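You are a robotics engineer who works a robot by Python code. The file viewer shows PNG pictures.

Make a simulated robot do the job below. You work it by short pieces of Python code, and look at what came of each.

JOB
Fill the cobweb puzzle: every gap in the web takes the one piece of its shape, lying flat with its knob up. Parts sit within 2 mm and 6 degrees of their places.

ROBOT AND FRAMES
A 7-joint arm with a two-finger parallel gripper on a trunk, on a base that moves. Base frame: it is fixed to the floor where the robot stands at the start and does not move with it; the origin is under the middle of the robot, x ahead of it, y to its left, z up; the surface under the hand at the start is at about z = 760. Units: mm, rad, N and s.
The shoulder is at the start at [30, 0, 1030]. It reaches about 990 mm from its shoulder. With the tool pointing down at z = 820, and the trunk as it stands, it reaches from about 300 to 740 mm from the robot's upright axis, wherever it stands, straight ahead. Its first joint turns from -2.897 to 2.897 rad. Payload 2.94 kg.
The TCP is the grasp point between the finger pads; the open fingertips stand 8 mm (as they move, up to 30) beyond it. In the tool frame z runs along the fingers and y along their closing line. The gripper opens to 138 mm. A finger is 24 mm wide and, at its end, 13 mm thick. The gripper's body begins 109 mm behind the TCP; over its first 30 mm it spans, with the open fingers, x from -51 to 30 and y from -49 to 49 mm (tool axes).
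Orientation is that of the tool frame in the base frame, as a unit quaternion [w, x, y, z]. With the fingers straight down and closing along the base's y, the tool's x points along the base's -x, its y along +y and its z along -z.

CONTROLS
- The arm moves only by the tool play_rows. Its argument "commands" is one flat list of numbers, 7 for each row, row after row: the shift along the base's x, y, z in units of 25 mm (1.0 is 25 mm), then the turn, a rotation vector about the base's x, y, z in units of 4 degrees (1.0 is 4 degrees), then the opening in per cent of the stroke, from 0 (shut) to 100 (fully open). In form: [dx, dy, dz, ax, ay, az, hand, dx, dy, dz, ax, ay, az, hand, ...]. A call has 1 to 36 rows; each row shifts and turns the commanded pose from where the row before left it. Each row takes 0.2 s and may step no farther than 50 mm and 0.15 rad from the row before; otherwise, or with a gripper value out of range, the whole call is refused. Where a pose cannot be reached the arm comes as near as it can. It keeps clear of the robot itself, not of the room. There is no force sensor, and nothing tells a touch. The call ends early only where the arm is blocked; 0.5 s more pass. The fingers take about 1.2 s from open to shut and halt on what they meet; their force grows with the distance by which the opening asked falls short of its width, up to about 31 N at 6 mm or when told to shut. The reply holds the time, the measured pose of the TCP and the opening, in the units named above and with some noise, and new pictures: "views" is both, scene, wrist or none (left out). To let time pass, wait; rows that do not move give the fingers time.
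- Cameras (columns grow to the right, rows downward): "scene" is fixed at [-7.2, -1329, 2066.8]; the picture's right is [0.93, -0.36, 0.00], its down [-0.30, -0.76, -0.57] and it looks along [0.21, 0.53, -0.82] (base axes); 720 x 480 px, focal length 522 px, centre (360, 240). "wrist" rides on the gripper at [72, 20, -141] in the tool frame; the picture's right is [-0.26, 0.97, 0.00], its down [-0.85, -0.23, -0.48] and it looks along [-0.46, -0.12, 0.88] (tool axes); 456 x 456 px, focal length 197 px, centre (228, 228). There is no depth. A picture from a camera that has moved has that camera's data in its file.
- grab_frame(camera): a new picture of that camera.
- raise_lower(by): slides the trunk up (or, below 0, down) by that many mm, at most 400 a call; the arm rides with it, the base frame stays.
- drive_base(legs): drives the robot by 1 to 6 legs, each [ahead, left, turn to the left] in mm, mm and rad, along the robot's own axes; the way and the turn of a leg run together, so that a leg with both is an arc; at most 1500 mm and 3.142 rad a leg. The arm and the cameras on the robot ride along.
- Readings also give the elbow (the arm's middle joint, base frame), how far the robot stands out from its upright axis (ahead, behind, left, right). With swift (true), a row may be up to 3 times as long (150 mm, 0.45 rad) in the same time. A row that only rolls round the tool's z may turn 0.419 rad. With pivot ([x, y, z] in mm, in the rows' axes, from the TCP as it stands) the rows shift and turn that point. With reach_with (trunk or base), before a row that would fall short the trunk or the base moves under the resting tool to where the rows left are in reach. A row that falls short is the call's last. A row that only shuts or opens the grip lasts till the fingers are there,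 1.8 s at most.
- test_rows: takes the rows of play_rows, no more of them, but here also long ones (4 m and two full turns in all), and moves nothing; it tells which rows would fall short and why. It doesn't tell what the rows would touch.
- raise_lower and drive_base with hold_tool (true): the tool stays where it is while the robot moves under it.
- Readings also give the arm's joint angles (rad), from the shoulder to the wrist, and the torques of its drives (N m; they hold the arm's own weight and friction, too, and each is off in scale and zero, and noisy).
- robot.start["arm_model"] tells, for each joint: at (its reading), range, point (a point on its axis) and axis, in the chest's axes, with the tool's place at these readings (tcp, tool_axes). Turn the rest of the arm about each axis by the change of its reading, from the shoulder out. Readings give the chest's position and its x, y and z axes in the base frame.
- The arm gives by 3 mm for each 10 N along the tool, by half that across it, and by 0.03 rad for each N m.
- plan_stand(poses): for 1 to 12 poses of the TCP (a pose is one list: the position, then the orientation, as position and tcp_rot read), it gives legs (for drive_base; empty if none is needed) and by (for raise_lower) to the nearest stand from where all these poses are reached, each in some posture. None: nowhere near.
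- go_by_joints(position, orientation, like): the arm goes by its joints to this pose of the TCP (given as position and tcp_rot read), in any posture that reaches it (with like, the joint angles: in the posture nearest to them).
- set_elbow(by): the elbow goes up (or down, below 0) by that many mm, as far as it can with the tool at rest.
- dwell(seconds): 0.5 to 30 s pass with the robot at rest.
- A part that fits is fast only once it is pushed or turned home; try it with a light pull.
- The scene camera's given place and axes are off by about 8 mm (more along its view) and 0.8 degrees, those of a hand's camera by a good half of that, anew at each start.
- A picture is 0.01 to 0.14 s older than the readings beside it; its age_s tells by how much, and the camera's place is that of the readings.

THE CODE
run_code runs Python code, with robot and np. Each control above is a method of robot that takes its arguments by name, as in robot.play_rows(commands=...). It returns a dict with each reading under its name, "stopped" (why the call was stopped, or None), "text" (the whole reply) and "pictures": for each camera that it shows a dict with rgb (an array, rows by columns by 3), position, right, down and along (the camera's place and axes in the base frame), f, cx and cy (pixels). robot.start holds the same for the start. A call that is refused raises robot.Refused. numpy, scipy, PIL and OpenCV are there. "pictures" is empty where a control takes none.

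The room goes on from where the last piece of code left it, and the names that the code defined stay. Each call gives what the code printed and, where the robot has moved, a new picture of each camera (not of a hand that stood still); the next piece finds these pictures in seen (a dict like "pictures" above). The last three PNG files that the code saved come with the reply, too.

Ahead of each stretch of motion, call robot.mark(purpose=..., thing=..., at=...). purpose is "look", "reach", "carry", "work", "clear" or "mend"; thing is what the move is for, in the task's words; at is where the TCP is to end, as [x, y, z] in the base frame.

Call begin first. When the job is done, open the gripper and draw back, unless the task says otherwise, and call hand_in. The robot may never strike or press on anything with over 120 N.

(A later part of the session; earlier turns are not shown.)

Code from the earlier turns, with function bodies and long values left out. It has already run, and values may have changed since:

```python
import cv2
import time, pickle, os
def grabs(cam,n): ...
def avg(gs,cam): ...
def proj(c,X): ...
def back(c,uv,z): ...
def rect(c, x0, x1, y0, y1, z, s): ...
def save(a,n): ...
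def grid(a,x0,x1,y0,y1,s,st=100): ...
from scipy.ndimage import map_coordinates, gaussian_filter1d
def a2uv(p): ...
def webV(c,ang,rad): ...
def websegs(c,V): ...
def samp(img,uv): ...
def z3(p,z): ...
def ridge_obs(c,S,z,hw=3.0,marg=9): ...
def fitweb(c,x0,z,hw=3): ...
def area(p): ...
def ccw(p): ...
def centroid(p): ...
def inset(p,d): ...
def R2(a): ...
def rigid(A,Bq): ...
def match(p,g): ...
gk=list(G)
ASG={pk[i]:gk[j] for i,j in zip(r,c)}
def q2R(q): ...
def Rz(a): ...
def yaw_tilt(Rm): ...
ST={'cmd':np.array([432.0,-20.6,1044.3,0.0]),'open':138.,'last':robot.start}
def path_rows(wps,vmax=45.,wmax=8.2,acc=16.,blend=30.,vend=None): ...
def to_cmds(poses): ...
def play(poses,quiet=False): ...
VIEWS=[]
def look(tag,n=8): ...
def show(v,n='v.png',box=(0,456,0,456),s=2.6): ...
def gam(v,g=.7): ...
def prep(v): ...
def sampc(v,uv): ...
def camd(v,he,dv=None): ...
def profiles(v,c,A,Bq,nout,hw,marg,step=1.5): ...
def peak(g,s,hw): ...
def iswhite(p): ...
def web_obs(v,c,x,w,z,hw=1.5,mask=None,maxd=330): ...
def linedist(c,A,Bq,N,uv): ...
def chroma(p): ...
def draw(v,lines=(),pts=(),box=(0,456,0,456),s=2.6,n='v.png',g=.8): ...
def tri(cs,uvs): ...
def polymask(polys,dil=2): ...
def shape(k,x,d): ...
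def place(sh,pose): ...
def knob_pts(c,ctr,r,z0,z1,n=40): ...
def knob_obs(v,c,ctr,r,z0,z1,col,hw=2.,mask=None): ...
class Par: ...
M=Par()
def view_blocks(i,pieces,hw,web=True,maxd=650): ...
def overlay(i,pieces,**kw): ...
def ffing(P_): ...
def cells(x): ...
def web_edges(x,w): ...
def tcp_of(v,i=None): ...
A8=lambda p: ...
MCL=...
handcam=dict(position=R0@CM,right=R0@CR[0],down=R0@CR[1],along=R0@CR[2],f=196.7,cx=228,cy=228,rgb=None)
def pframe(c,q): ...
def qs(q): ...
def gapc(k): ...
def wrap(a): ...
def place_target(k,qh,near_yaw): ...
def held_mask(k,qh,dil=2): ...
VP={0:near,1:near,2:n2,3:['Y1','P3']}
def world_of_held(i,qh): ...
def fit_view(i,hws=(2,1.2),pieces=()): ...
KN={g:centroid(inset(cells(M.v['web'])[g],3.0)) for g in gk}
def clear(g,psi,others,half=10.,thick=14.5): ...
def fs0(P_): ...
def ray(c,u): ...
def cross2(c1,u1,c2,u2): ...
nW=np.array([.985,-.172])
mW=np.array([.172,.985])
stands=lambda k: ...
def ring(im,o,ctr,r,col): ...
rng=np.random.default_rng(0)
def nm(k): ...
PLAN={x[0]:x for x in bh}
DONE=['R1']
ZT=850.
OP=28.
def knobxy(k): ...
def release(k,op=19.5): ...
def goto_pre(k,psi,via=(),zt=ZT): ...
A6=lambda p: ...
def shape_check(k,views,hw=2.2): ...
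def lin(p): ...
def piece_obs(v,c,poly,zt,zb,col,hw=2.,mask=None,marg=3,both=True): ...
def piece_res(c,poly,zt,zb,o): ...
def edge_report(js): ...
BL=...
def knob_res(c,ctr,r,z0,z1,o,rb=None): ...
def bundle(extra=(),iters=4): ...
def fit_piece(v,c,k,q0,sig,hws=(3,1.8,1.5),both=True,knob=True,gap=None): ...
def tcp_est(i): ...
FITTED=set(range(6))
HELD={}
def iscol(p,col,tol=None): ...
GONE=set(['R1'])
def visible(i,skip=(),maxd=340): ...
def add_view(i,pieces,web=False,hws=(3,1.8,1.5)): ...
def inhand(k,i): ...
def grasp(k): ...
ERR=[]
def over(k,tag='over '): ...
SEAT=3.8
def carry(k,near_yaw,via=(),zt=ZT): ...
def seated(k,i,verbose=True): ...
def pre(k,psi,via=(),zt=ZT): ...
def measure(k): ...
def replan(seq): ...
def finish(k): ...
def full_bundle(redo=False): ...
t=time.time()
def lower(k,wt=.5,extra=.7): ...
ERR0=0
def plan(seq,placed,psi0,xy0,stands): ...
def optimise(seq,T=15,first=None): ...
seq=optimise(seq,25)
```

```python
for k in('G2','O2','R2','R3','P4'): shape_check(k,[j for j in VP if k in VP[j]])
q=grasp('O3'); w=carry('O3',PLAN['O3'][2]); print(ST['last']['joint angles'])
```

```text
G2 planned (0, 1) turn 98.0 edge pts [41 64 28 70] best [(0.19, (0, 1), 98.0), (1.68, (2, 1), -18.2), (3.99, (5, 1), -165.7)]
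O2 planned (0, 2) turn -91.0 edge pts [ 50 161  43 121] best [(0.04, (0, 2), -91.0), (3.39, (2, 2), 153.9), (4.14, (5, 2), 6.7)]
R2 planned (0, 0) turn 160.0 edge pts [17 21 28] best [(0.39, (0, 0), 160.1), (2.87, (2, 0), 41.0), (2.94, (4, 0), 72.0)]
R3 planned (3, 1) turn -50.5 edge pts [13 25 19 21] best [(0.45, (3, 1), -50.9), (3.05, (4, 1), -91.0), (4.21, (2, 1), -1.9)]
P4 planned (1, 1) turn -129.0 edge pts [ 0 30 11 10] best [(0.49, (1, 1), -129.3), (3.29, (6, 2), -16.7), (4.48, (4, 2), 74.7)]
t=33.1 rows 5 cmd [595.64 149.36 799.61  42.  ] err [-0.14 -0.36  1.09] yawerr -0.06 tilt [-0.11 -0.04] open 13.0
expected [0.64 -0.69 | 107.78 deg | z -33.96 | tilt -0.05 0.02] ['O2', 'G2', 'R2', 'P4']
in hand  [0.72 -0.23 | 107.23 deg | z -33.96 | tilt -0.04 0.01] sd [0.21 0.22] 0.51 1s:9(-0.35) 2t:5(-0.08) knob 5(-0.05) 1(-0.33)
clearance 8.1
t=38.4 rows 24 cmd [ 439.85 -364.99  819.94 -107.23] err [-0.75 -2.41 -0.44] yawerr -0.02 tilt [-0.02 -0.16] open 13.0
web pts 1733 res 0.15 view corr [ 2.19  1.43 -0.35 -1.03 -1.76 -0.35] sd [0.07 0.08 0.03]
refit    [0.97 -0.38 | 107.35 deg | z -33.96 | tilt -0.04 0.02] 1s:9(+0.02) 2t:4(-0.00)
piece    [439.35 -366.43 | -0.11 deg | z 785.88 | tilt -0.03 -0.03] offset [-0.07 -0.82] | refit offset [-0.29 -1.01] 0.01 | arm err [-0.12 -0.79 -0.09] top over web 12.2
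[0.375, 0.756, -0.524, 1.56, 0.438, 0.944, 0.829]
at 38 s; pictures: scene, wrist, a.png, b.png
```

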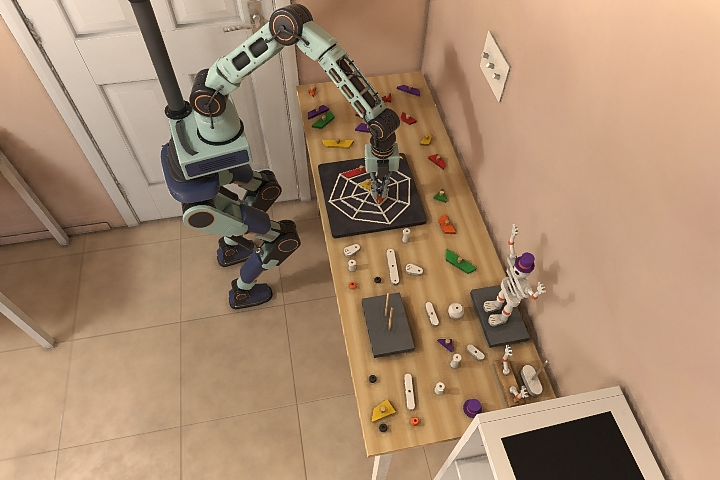

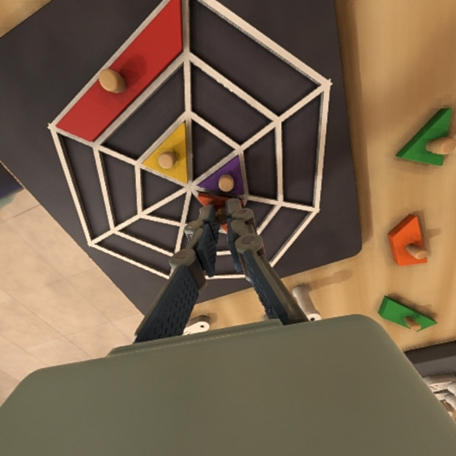

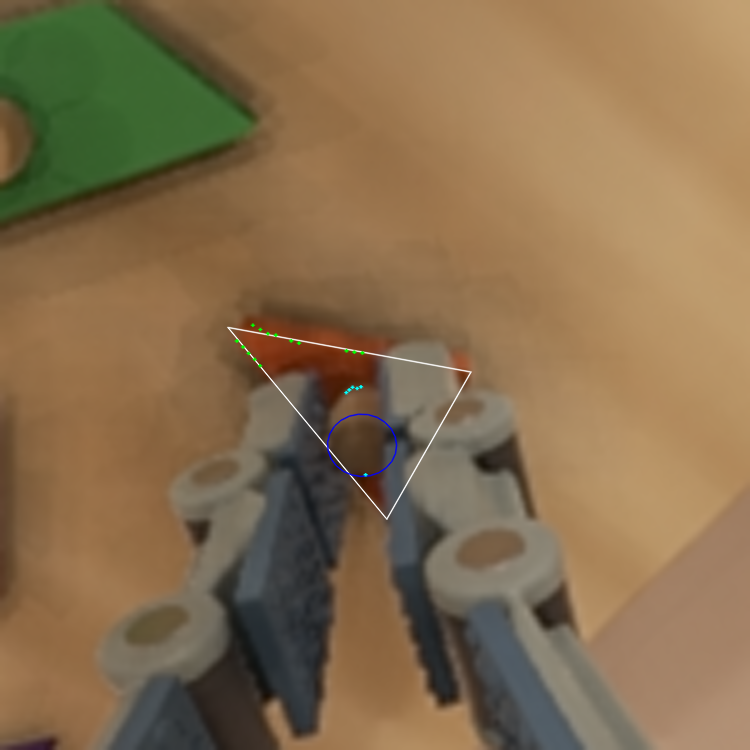

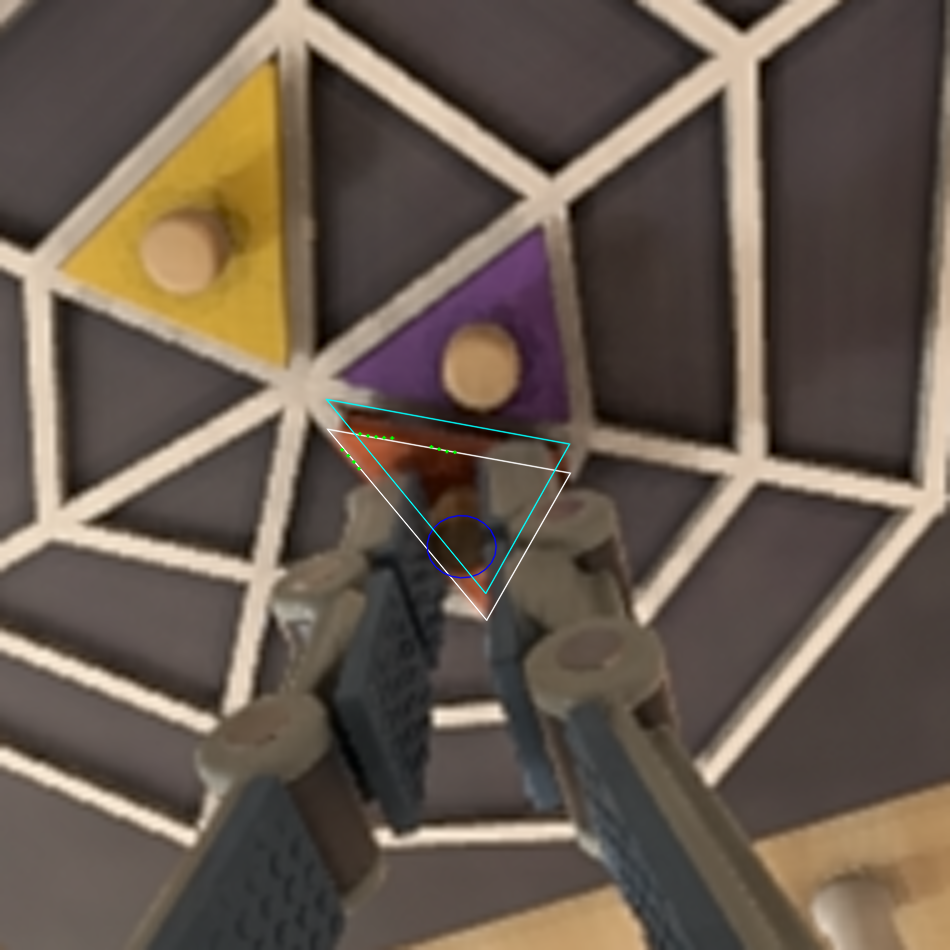

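```python
def recal(k=None,redo=False):
    he0=M.v['he'].copy(); zt0=M.v['zt'][0]; zw0=M.v['zw'][0]
    full_bundle(redo)
    ERR[:]=[(VIEWS[j]['tag'],VIEWS[j]['cmd'],tcp_est(j)[0]-VIEWS[j]['cmd'][:3]) for j in BL if VIEWS[j]['tag'][:4] in('over','down')]
t=time.time(); recal(); print(time.time()-t)
for j in BL: print(j,VIEWS[j]['tag'],M.v['v%d'%j],'arm err',tcp_est(j)[0]-VIEWS[j]['cmd'][:3],'read',np.array(VIEWS[j]['read']['position'])-VIEWS[j]['cmd'][:3])
print(ffing(M.v))
```

```text
he [ 4.35 -0.52 -3.71  3.21  0.58  4.28 -0.76] zw [775.06] zt [767.89] w [2.01] d [2.67] bw [0.39] bp [0.19] kr [6.28] kb [5.06] kh [16.18] 
sd he [0.15 0.37 0.74 0.48 0.45 0.55 0.74] rms view [0.5  0.45 0.51 1.08 1.07 1.08]
14.627570152282715
0 start [ 0.07 -0.76  0.49 -1.43 -0.92 -1.17] arm err [ 0.01 -0.42  0.2 ] read [ 0.3 -0.2 -0.4]
1 pre R1 [-0.21  0.51  0.08 -1.4  -1.56  0.89] arm err [0.36 0.22 1.43] read [0.9 0.3 1.2]
2 held R1 [-0.03 -0.46  0.66 -0.89  0.51  0.51] arm err [0.45 0.03 0.28] read [ 0.1  0.3 -0.2]
3 over R1 [-0.2  -0.06 -0.86  1.23 -0.39 -0.26] arm err [-0.48 -0.62  0.56] read [ 0.87 -0.91 -0.1 ]
4 down R1 [ 0.14 -0.47 -0.24 -0.74  0.56  0.18] arm err [-0.11 -0.38  1.37] read [-0.63 -0.06  1.  ]
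5 pre P2 [ 0.14  0.26  0.65 -0.01  0.67  0.55] arm err [ 0.43  0.08 -0.42] read [ 1.67  0.26 -0.8 ]
6 held P2 [ 0.18 -0.66 -0.07  1.49  0.26  1.71] arm err [0.01 0.13 1.12] read [0.21 0.98 2.06]
7 over P2 [ 0.44  0.26  0.04 -1.63 -1.21 -0.07] arm err [-0.08  0.32 -0.14] read [-0.57  0.6  -0.72]
8 down P2 [ 0.43 -0.36  0.29 -0.83  1.48  2.26] arm err [-0.5  -0.05  1.93] read [-1.69  0.45  1.81]
9 pre Y2 [-0.67  0.68  0.62  1.33  2.62  0.06] arm err [ 0.27 -0.47 -0.27] read [ 0.65  0.6  -0.1 ]
10 held Y2 [ 0.87 -0.25 -0.58  0.96  0.5   0.26] arm err [-0.89 -0.43  1.5 ] read [-1.89 -0.03  1.19]
11 over Y2 [-1.03  0.47  0.48  0.   -0.68 -1.38] arm err [-0.87  0.24 -0.16] read [-1.48  0.24 -1.37]
12 down Y2 [-0.72  0.27 -0.49 -0.17 -0.87 -2.23] arm err [-0.11 -0.03  0.83] read [-0.62 -0.62  0.19]
13 pre O3 [ 0.22  0.27  0.17 -0.06  0.81 -0.93] arm err [0.88 0.17 0.72] read [0.44 0.17 1.1 ]
14 held O3 [-0.35 -0.23 -0.96  1.84  0.18  0.16] arm err [-0.17  0.16  0.99] read [-0.14 -0.36  1.09]
15 over O3 [ 0.73  0.5  -0.3  -0.15 -1.12 -0.14] arm err [-1.65 -1.6  -0.07] read [-0.75 -2.41 -0.44]
[ 0.33 -0.34 -0.53  1.11 -2.08  1.49 -2.51  0.2   0.41  0.84  0.15  0.42 -0.44 -0.62]
at 38 s; pictures: none, as the robot has not moved
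```

```python
def grasp(k):
    i0=len(VIEWS)-1; c0=ST['cmd'].copy(); p,_=tcp_est(i0); e=np.clip((p-c0[:3])[:2],-1.5,1.5)*.3
    xy=M.v['p'+k][:2]-R2(np.radians(c0[3]))@np.array([0,YH])-e; zg=M.v['zt'][0]+32.
    robot.mark(purpose='reach',thing=nm(k),at=[float(xy[0]),float(xy[1]),float(zg)])
    rows=list(path_rows([(*xy,822,c0[3],OP),(*xy,zg,c0[3],OP)],vend=9)); rows.append(np.r_[xy,zg,c0[3],0])
    r=play(rows); v=look('held '+k,8); v['mask']=MCL; v['filled']=[ASG[d] for d in DONE]
    assert 10.5<r['opening']<14.5
    return inhand(k,len(VIEWS)-1)
def inhand(k,i,yh=None):
    v=VIEWS[i]; GONE.add(k)
    if i not in BL: add_view(i,visible(i),hws=(2,1.5))
    p,yw=tcp_est(i); q0=np.r_[R2(-yw)@(M.v['p'+k][:2]-p[:2]),M.v['p'+k][2]-yw,M.v['zt'][0]-p[2],0,0]; q0[2]=np.radians(wrap(np.degrees(q0[2])))
    tl_=yaw_tilt(tcp_of(v,i)[1])[1]; q0[4:6]=-R2(-yw)@tl_[:2]; q0[:2]+=np.array([q0[5],-q0[4]])*q0[3]
    print('expected',qs(q0),VP[i]); q0[1]=YH
    q,sd,info=fit_piece(v,camd(handcam,M.v['he']),k,q0,[.3,.25 if yh is None else yh,.008,.1,.002,.003]); print('in hand ',qs(q),'sd',sd[:2],'%.2f'%np.degrees(sd[2]),info)
    HELD[k]=dict(q=q,i=i); draw(v,v['pl'],v['pp'],(150,300,130,280),5,'a.png'); return q
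YH=-.2
for k,i in(('R1',2),('P2',6),('Y2',10),('O3',14)): inhand(k,i,1.)
def drop_last():
    i=len(VIEWS)-1; VIEWS.pop(); BL.pop(i,None); VP.pop(i,None); FITTED.discard(i); ERR.pop()
inhand('O3',14); drop_last(); w=over('O3')
```

```text
expected [-1.34 0.90 | -1.87 deg | z -33.38 | tilt 0.11 -0.26] ['Y1', 'G1', 'P1', 'P2', 'O1', 'Y2', 'P3']
in hand  [-1.28 0.09 | -2.08 deg | z -33.40 | tilt 0.13 -0.33] sd [0.08 0.07] 0.11 0t:1(+0.22) 1s:33(-0.26) 2t:18(+0.01) 3t:29(-0.09) knob 6(-0.08) 2(+0.06)
expected [-0.54 0.34 | -32.49 deg | z -33.37 | tilt 0.22 0.12] ['Y1', 'G1', 'P1', 'O1', 'Y2']
in hand  [-0.64 -0.14 | -32.33 deg | z -33.37 | tilt 0.21 0.12] sd [0.23 0.31] 0.44 1t:3(+0.02) 2s:4(+0.58) knob 2(-0.45) 1(+0.94)
expected [0.34 -0.10 | -43.69 deg | z -33.21 | tilt -0.09 -0.22] ['G1', 'P1', 'O1', 'P3', 'O2', 'G2', 'R2', 'O3']
in hand  [0.84 0.33 | -43.62 deg | z -33.20 | tilt -0.09 -0.21] sd [0.15 0.27] 0.41 0t:1(-0.15) 1s:13(-0.21) 2t:2(-0.19) knob 1(-0.09)
expected [-0.22 -0.20 | 107.72 deg | z -32.71 | tilt -0.04 0.06] ['O2', 'G2', 'R2', 'P4']
in hand  [-0.06 0.52 | 107.61 deg | z -32.71 | tilt -0.04 0.05] sd [0.19 0.26] 0.43 1s:10(-0.32) 2t:5(-0.07) knob 5(+0.14) 1(-0.37)
expected [-0.22 -0.20 | 107.72 deg | z -32.71 | tilt -0.04 0.06] ['O2', 'G2', 'R2', 'P4']
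in hand  [-0.15 0.13 | 107.16 deg | z -32.72 | tilt -0.03 0.04] sd [0.19 0.19] 0.38 1s:10(-0.38) 2t:5(-0.21) knob 6(-0.11)
web pts 1771 res 0.13 view corr [ 0.77  0.51 -0.32 -0.19 -0.94 -0.13] sd [0.07 0.08 0.03]
refit    [0.09 0.05 | 107.18 deg | z -32.71 | tilt -0.03 0.05] 1s:9(-0.01) 2t:4(-0.02)
piece    [438.40 -366.49 | -0.17 deg | z 787.14 | tilt 0.05 -0.01] offset [-0.24 -0.86] | refit offset [-0.39 -1.07] -0.15 | arm err [-1.63 -1.6  -0.08] top over web 12.1
at 38 s; pictures: a.png, b.png
```

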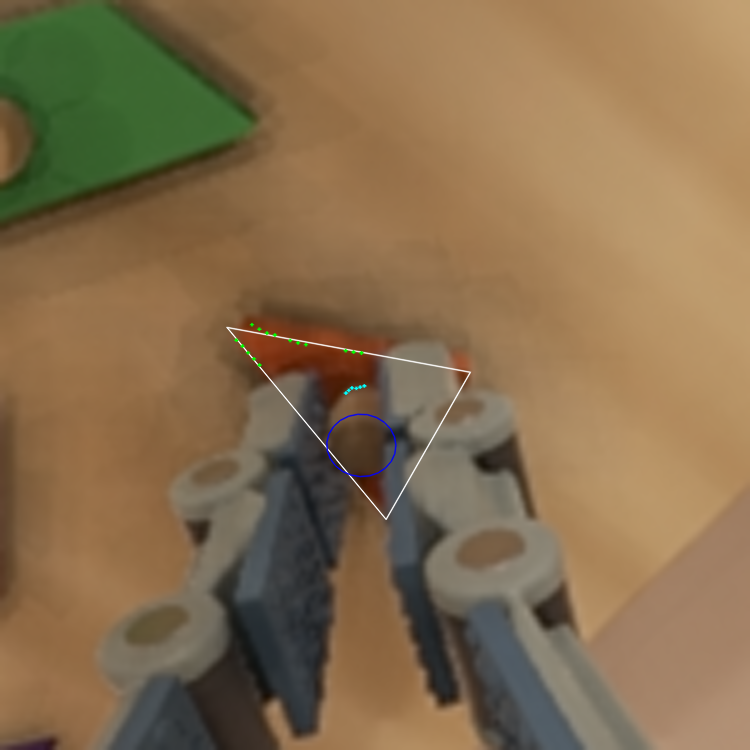

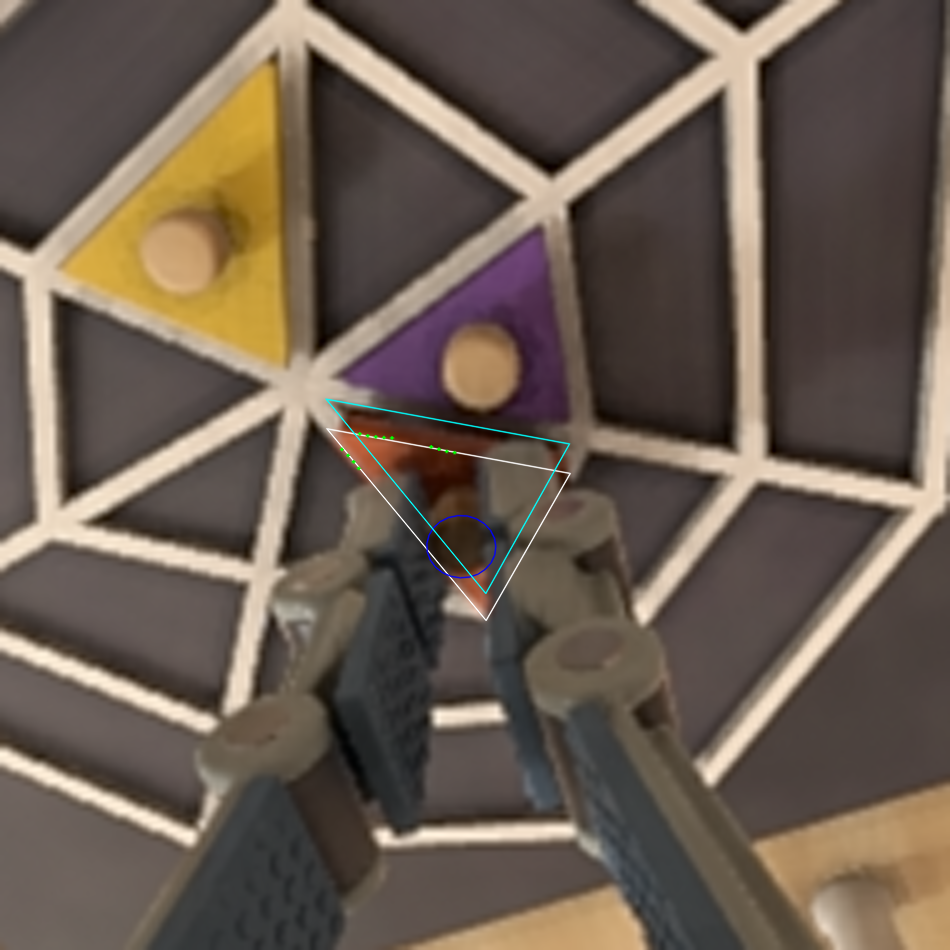

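```python
YH=.15
def nudge(k,dz=2.,wt=.5,keep=.45):
    H=HELD[k]; w=H['w']*(1-wt)+H['w2']*wt; c0=ST['cmd'].copy(); g=gapc(k)
    em=np.mean([e[2][:2] for e in ERR[ERR0:]],0); back_=keep*(ERR[-1][2][:2]-em)
    tg=c0+np.r_[g-w[:2]+back_,-dz,-np.degrees(w[2])]
    robot.mark(purpose='carry',thing=nm(k),at=[float(tg[0]),float(tg[1]),float(M.v['zw'][0]+SEAT-H['q'][3])])
    play([np.r_[tg,0]]); return over(k)
SEAT=3.5
w=nudge('O3')
```

```text
t=39.0 rows 1 cmd [ 439.67 -364.61  817.94 -107.07] err [-1.67 -1.09  0.36] yawerr -0.18 tilt [-0.12 -0.23] open 13.0
web pts 1765 res 0.13 view corr [ 0.22  0.11  0.47  0.33 -0.4   0.07] sd [0.07 0.08 0.03]
refit    [0.08 0.05 | 107.23 deg | z -32.71 | tilt -0.03 0.05] 1s:10(-0.03) 2t:4(-0.02)
piece    [438.13 -364.90 | -0.12 deg | z 785.83 | tilt 0.02 -0.05] offset [-0.51  0.73] | refit offset [-0.65  0.53] -0.05 | arm err [-1.75 -0.38  0.61] top over web 10.8
at 39 s; pictures: scene, wrist, b.png
```

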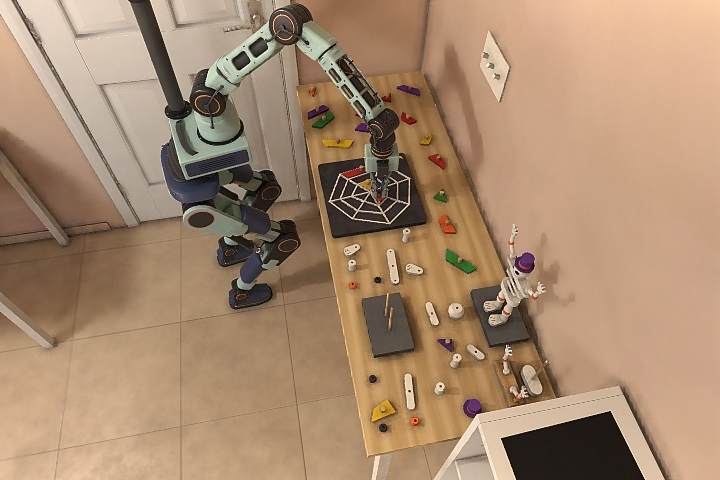

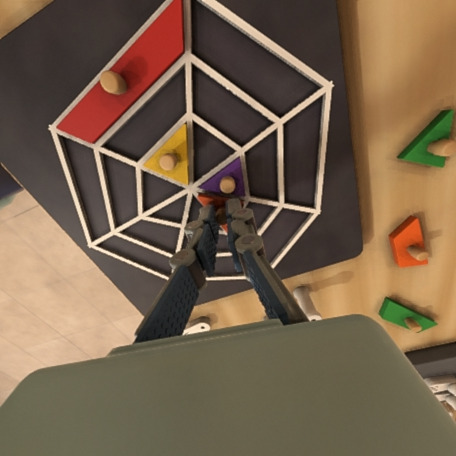

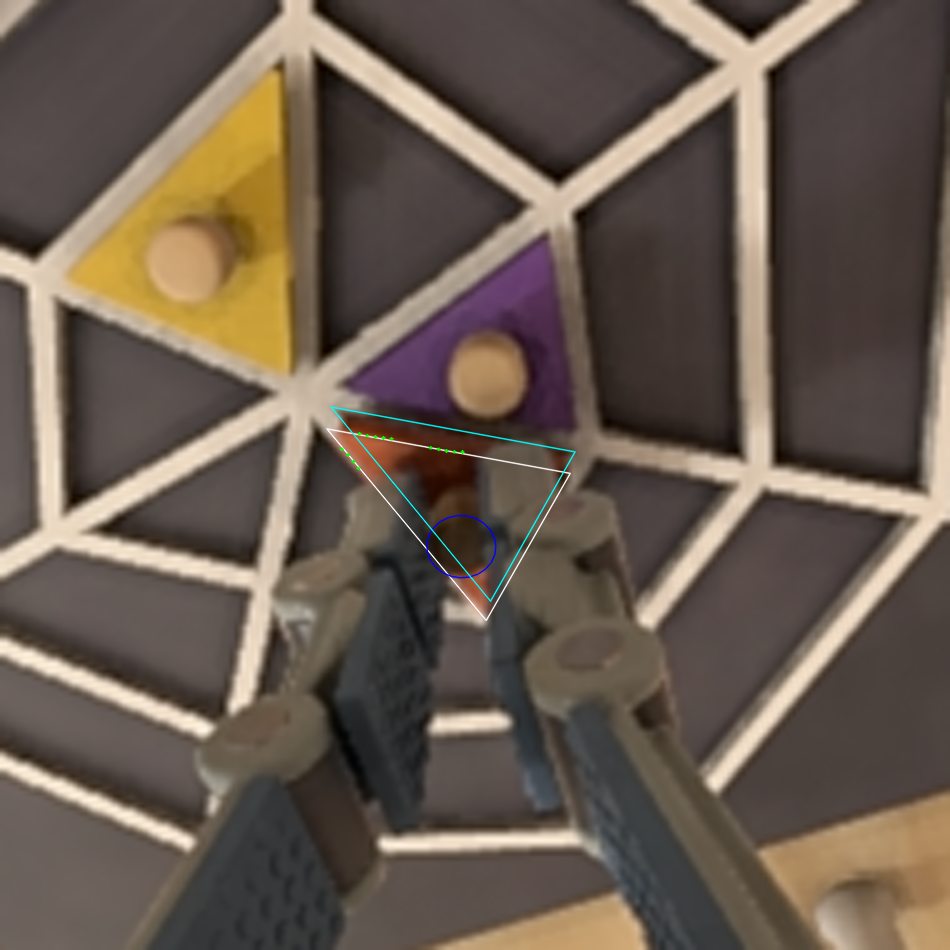

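```python
def lower(k,wt=.5,extra=.7,keep=.55):
    H=HELD[k]; w=H['w']*(1-wt)+H['w2']*wt; c0=ST['cmd'].copy(); g=gapc(k)
    em=np.mean([e[2][:2] for e in ERR[ERR0:] if e[0][:4]=='down'] or [np.zeros(2)],0); back_=keep*(ERR[-1][2][:2]-em)
    zc=c0[2]+ERR[-1][2][2]-(w[3]-(M.v['zw'][0]+SEAT))-extra
    tg=c0+np.r_[g-w[:2]+back_,0,-np.degrees(w[2])]; tg[2]=zc
    robot.mark(purpose='carry',thing=nm(k),at=[float(x) for x in tg[:3]])
    t0=ST['last']['joint torques']
    r=play([np.r_[tg[:2],c0[2]-1.2,tg[3],0],np.r_[tg[:2],c0[2]-4,tg[3],0],np.r_[tg,0]])
    print('step',tg-c0,'torque change',np.array(r['joint torques'])-t0)
    return over(k,'down ')
w=lower('O3',keep=.5)
```

```text
t=39.9 rows 3 cmd [ 439.5  -365.35  810.58 -106.99] err [-0.6  -0.55 -0.58] yawerr -0.26 tilt [-0.02 -0.16] open 13.0
step [-0.17 -0.74 -7.36  0.08] torque change [-0.23 -0.62  0.01  0.28  0.02 -0.11 -0.06]
web pts 1813 res 0.13 view corr [-0.61 -0.34 -0.3  -0.59 -0.63  0.57] sd [0.06 0.07 0.03]
refit    [-0.08 0.01 | 107.50 deg | z -32.71 | tilt -0.03 0.05] 1s:8(-0.03) 2t:4(+0.02) knob 1(-0.68)
piece    [438.25 -365.96 | -0.13 deg | z 778.72 | tilt 0.09 -0.01] offset [-0.39 -0.33] | refit offset [-0.52 -0.37] 0.21 | arm err [-1.43 -0.73  0.87] top over web 3.7
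at 40 s; pictures: scene, wrist, c.png
```

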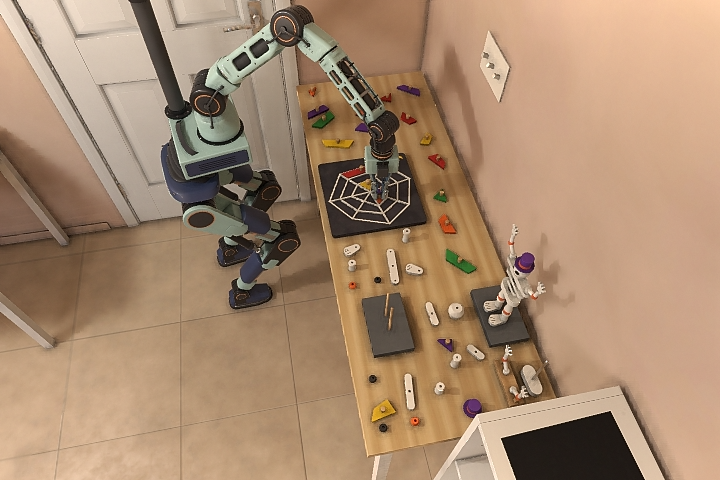

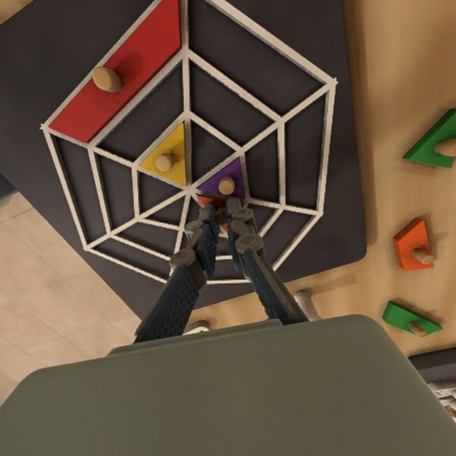

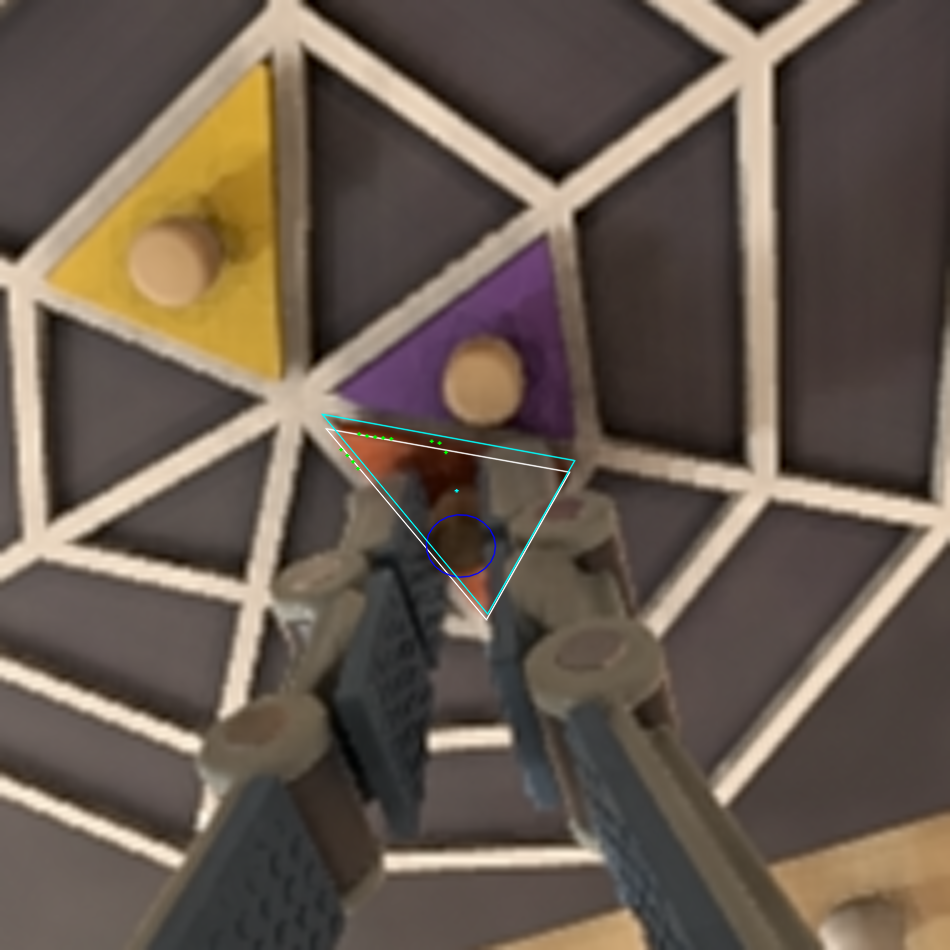

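```python
def carry(k,near_yaw,via=(),zt=ZT):
    q=HELD[k]['q']; xy,yaw=place_target(k,q,near_yaw); c0=ST['cmd'].copy()
    em=np.mean([e[2][:2] for e in ERR[ERR0:]] or [np.zeros(2)],0); xy=xy-em
    zh=M.v['zw'][0]+11.6-q[3]; zs=M.v['zw'][0]+SEAT-q[3]
    print('clearance %.1f'%clear(ASG[k],yaw,[ASG[d] for d in DONE],half=9.75))
    robot.mark(purpose='carry',thing=nm(k),at=[float(xy[0]),float(xy[1]),float(zs)])
    wp=[(c0[0],c0[1],zt+4,c0[3],0)] if c0[2]<zt-10 else []
    play(path_rows(wp+list(via)+[(*xy,ZT+2,yaw,0),(*xy,zh,yaw,0)],vend=6))
    return over(k)
for k in DONE: seated(k,len(VIEWS)-1)
finish('O3'); pre('R2',PLAN['R2'][1])
```

```text
R1 off [-0.21  0.32] turn 0.3 dz 0.1 (0.3) tilt [0.77 0.57] 0s:21(-0.08) 1t:94(-0.02) 2t:21(+0.01) 3s:85(+0.02) knob 7(+0.70) 9(+0.01)
P2 off [-0.06 -0.58] turn 1.0 dz -0.7 (1.6) tilt [ 0.98 -1.35] 0t:23(-0.04) 1s:30(-0.08) knob 19(+0.68) 10(+0.10)
Y2 off [-0.61 -0.25] turn 0.2 dz -0.5 (0.5) tilt [0.4  2.18] 0t:37(+0.00) 1t:29(+0.04) 2s:38(-0.02) knob 15(+0.60) 22(-0.15)
t=44.4 rows 15 cmd [ 655.87   78.68  846.   -108.  ] err [-0.97 -0.48  0.1 ] yawerr -0.07 tilt [-0.16  0.03] open 27.7
moved by [-0.15 -0.08  0.  ] view [ 0.24 -0.73 -1.   -0.81 -2.91  0.01] ['O2', 'G2', 'R2', 'R3', 'P4']
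R2 planned (0, 0) turn 159.8 edge pts [11 23  8] best [(0.49, (0, 0), 160.0), (2.6, (2, 0), 40.9), (3.52, (5, 0), -104.9)]
at 44 s; pictures: scene, wrist, a.png
```

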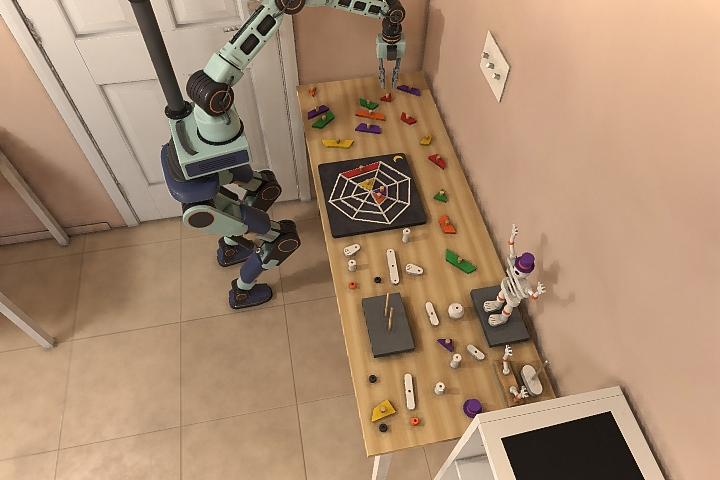

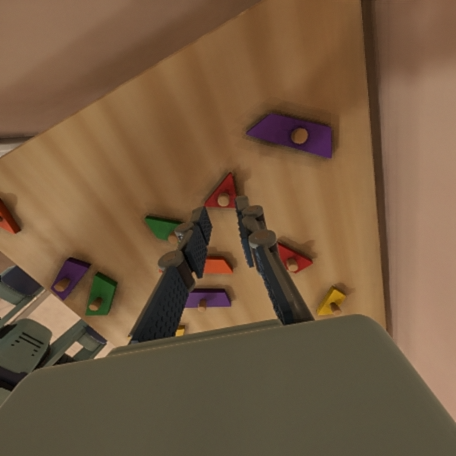

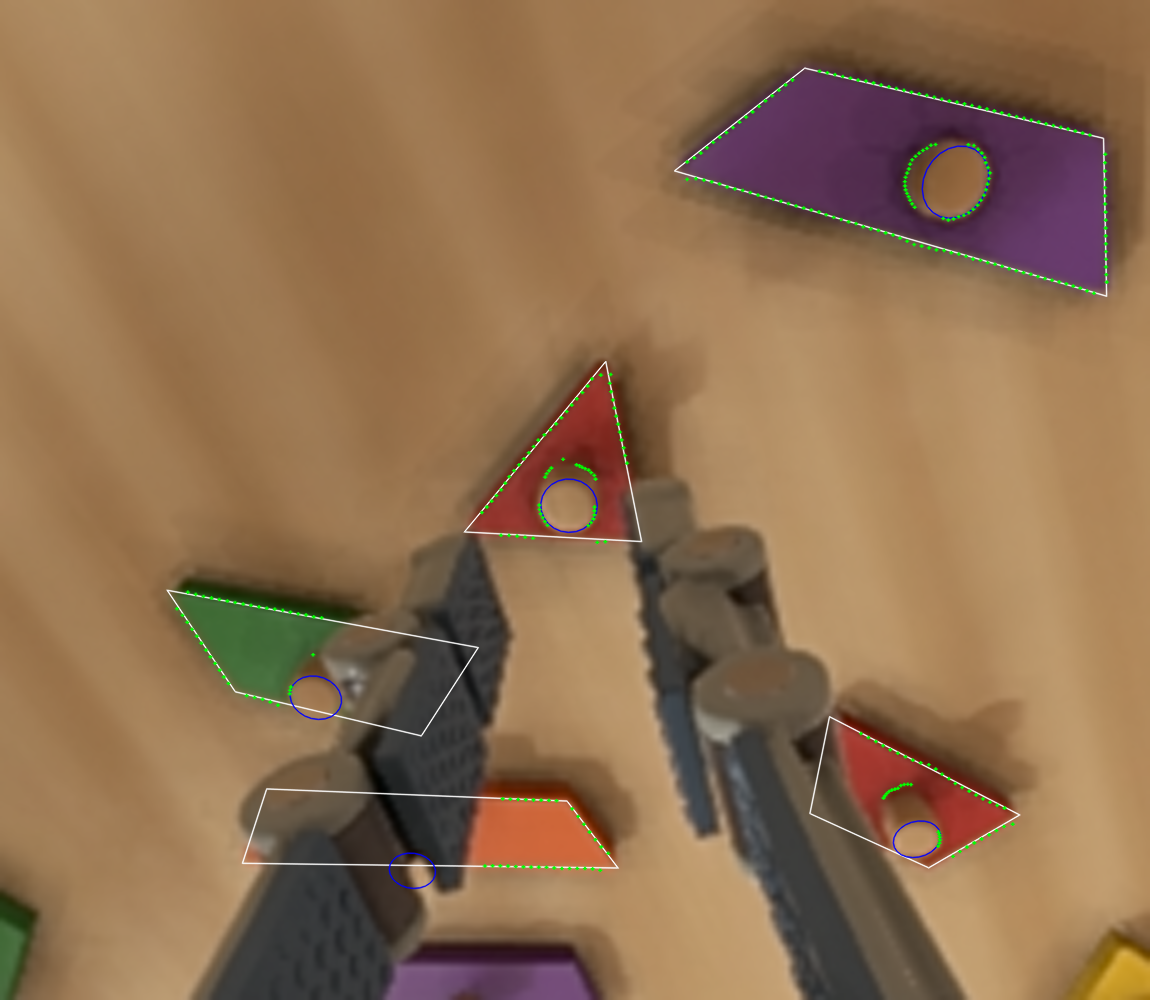

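```python
q=grasp('R2'); w=carry('R2',PLAN['R2'][2]); print(ST['last']['joint angles']); seated('O3',len(VIEWS)-1);
```

```text
t=46.1 rows 5 cmd [ 655.92   78.58  799.89 -108.  ] err [-0.42  0.12  0.51] yawerr -0.07 tilt [-0.16  0.03] open 12.7
expected [-0.51 0.71 | -51.49 deg | z -32.85 | tilt -0.05 0.25] ['O2', 'G2', 'R3', 'P4']
in hand  [-0.42 0.16 | -51.62 deg | z -32.85 | tilt -0.05 0.26] sd [0.18 0.16] 0.39 0t:6(-0.02) 1s:13(-0.15) knob 6(+0.18)
clearance 13.9
t=51.8 rows 26 cmd [ 393.86 -314.39  819.51   51.62] err [-3.46  0.09  0.39] yawerr -0.18 tilt [-0.41  0.06] open 12.7
web pts 1424 res 0.12 view corr [-0.14 -0.51  1.09 -0.53  0.21 -2.58] sd [0.09 0.09 0.05]
refit    [-1.53 0.34 | -51.89 deg | z -32.86 | tilt -0.05 0.24] 0t:7(+0.04) 1s:13(+0.09)
piece    [392.00 -314.82 | -0.45 deg | z 787.37 | tilt -0.54 0.16] offset [-0.7   0.16] | refit offset [-1.53 -0.59] -0.72 | arm err [-1.44 -0.02  0.71] top over web 12.3
[0.712, 0.534, 0.0, 1.848, -0.007, 0.756, -1.604]
O3 off [-0.85 -0.45] turn -0.5 dz 1.2 (0.9) tilt [-1.28 -1.01] 0t:14(+0.05) 1t:17(-0.05) 2s:29(+0.03) knob 16(-0.18) 10(+0.08)
at 52 s; pictures: scene, wrist, a.png, b.png
```

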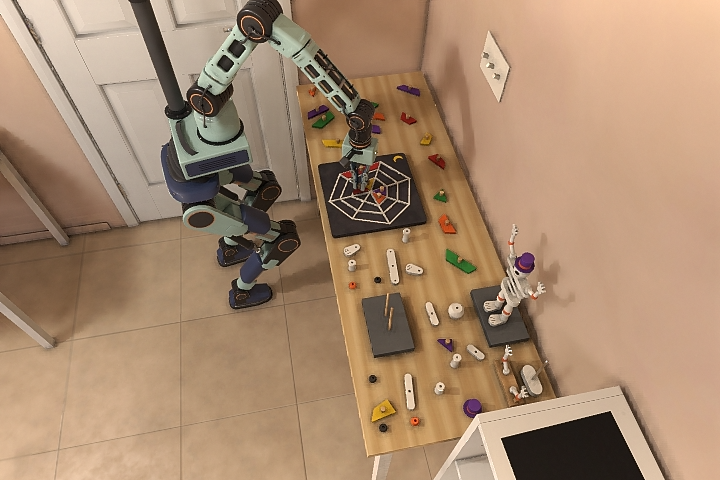

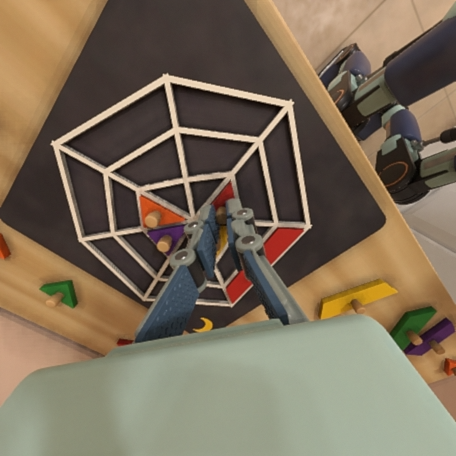

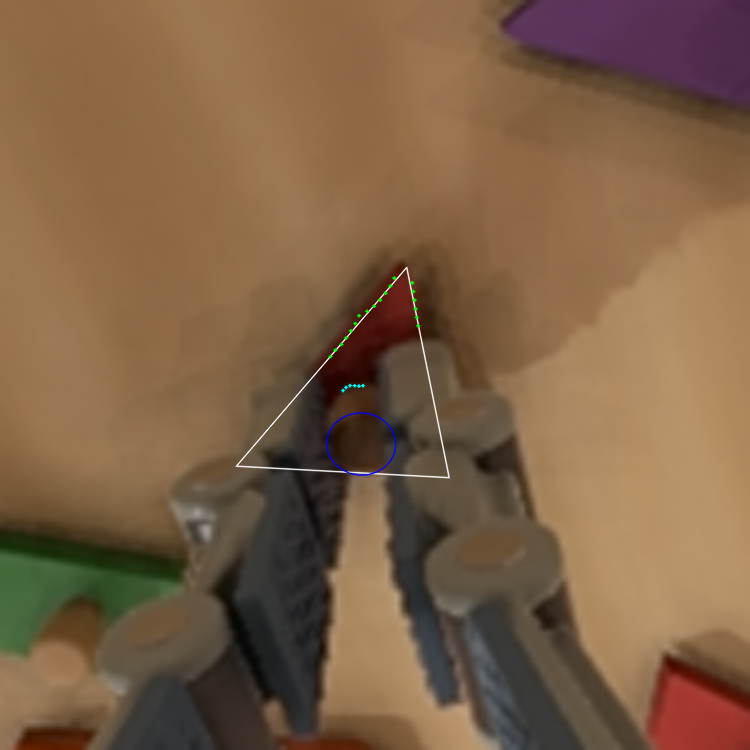

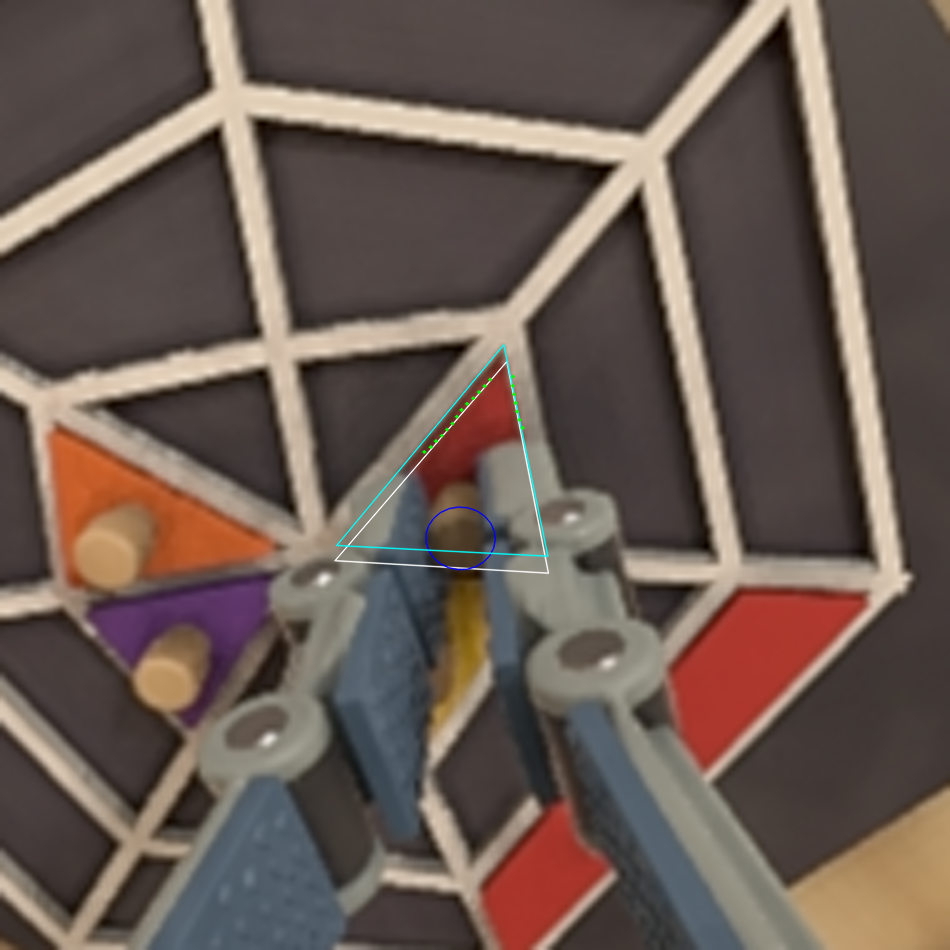

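```python
def knob_strip(idx,n='a.png',box=(200,250,175,240),s=10):
    ims=[]
    for j in idx:
        a=np.asarray(VIEWS[j]['rgb'],np.float32)[box[2]:box[3],box[0]:box[1]]; a=255*(np.clip(a/np.percentile(a,97),0,1))**.75
        ims.append(cv2.resize(a,None,fx=s,fy=s,interpolation=cv2.INTER_CUBIC))
    im=np.concatenate(ims,1); im[::50,::5]=(0,255,255); save(im,n)
knob_strip([HELD['R2']['i'],len(VIEWS)-1])
for j in (HELD['R2']['i'],len(VIEWS)-1):
    a=VIEWS[j]['rgb'][202:212,220:223].mean(1); print((a[:,1]/a[:,0]).round(2), a[:,1].round())
```

```text
[0.14 0.13 0.15 0.11 0.22 0.46 0.53 0.54 0.53 0.54] [ 5.  5.  5.  3.  6. 18. 26. 29. 29. 30.]
[0.24 0.24 0.26 0.26 0.44 0.64 0.7  0.73 0.73 0.74] [20. 19. 18. 16. 28. 51. 60. 67. 70. 75.]
at 52 s; pictures: a.png
```

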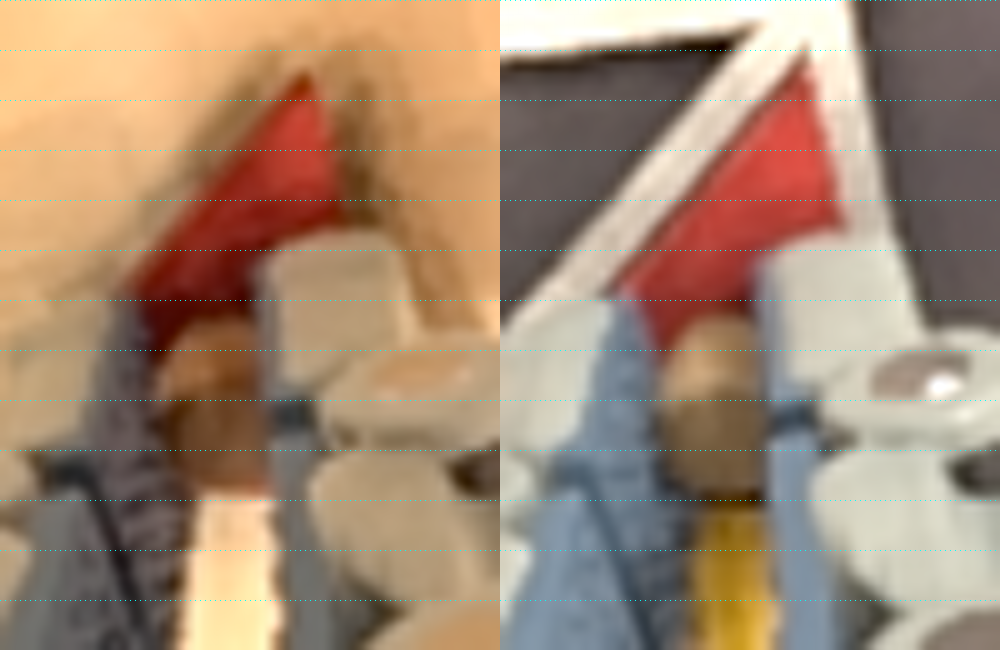

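```python
w=lower('R2',wt=.15,keep=.45)
def knob_row(j,col):
    """row of the knob's near foot between the fingers, from the colour change"""
    v=VIEWS[j]; rows=np.arange(200,214,.1); out=[]
    for u in(220.5,221.5,222.5):
        p=sampc(v,np.stack([np.full_like(rows,u),rows],1)); ch=chroma(p); g=np.linalg.norm(gaussian_filter1d(ch,3,axis=0,order=1),axis=1); out.append(rows[np.argmax(g[5:-5])+5])
    return np.mean(out)
def knob_pred(q):
    cp=pframe(camd(handcam,M.v['he']),q); a=np.linspace(0,2*np.pi,720); uv=proj(cp,z3(6*np.stack([np.cos(a),np.sin(a)],1),0))
    m=np.abs(uv[:,0]-221.5)<1; return uv[m,1][uv[m,1]<uv[:,1].mean()].mean()
for k,H in HELD.items():
    js=[j for j,v in enumerate(VIEWS) if v['tag'] in('held '+k,'over '+k,'down '+k)]
    print(k,np.array([knob_row(j,k[0]) for j in js])-knob_pred(H['q']))
```

```text
t=52.8 rows 3 cmd [ 394.28 -314.3   810.71   52.11] err [-1.88  0.    0.29] yawerr -0.32 tilt [0.1  0.05] open 12.7
step [ 0.42  0.08 -8.8   0.49] torque change [-0.15  0.28  0.69 -0.28  0.14  0.03 -0.08]
web pts 1467 res 0.12 view corr [-0.02  0.47 -0.91 -0.41 -1.   -1.74] sd [0.08 0.08 0.05]
refit    [-0.46 0.33 | -51.91 deg | z -32.85 | tilt -0.05 0.26] 0t:6(+0.04) 1s:13(-0.06) knob 6(+0.21)
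piece    [393.16 -314.65 | 0.00 deg | z 779.06 | tilt -0.07 0.04] offset [0.46 0.33] | refit offset [0.31 0.4 ] -0.29 | arm err [-0.77 -0.19  1.19] top over web 4.0
P2 [1.03 0.79 0.93]
Y2 [0.86 1.99 1.76]
O3 [0.4  0.57 0.54 0.5 ]
R1 [0.61 0.51 0.51]
R2 [0.62 0.25 0.28]
at 53 s; pictures: scene, wrist, c.png
```

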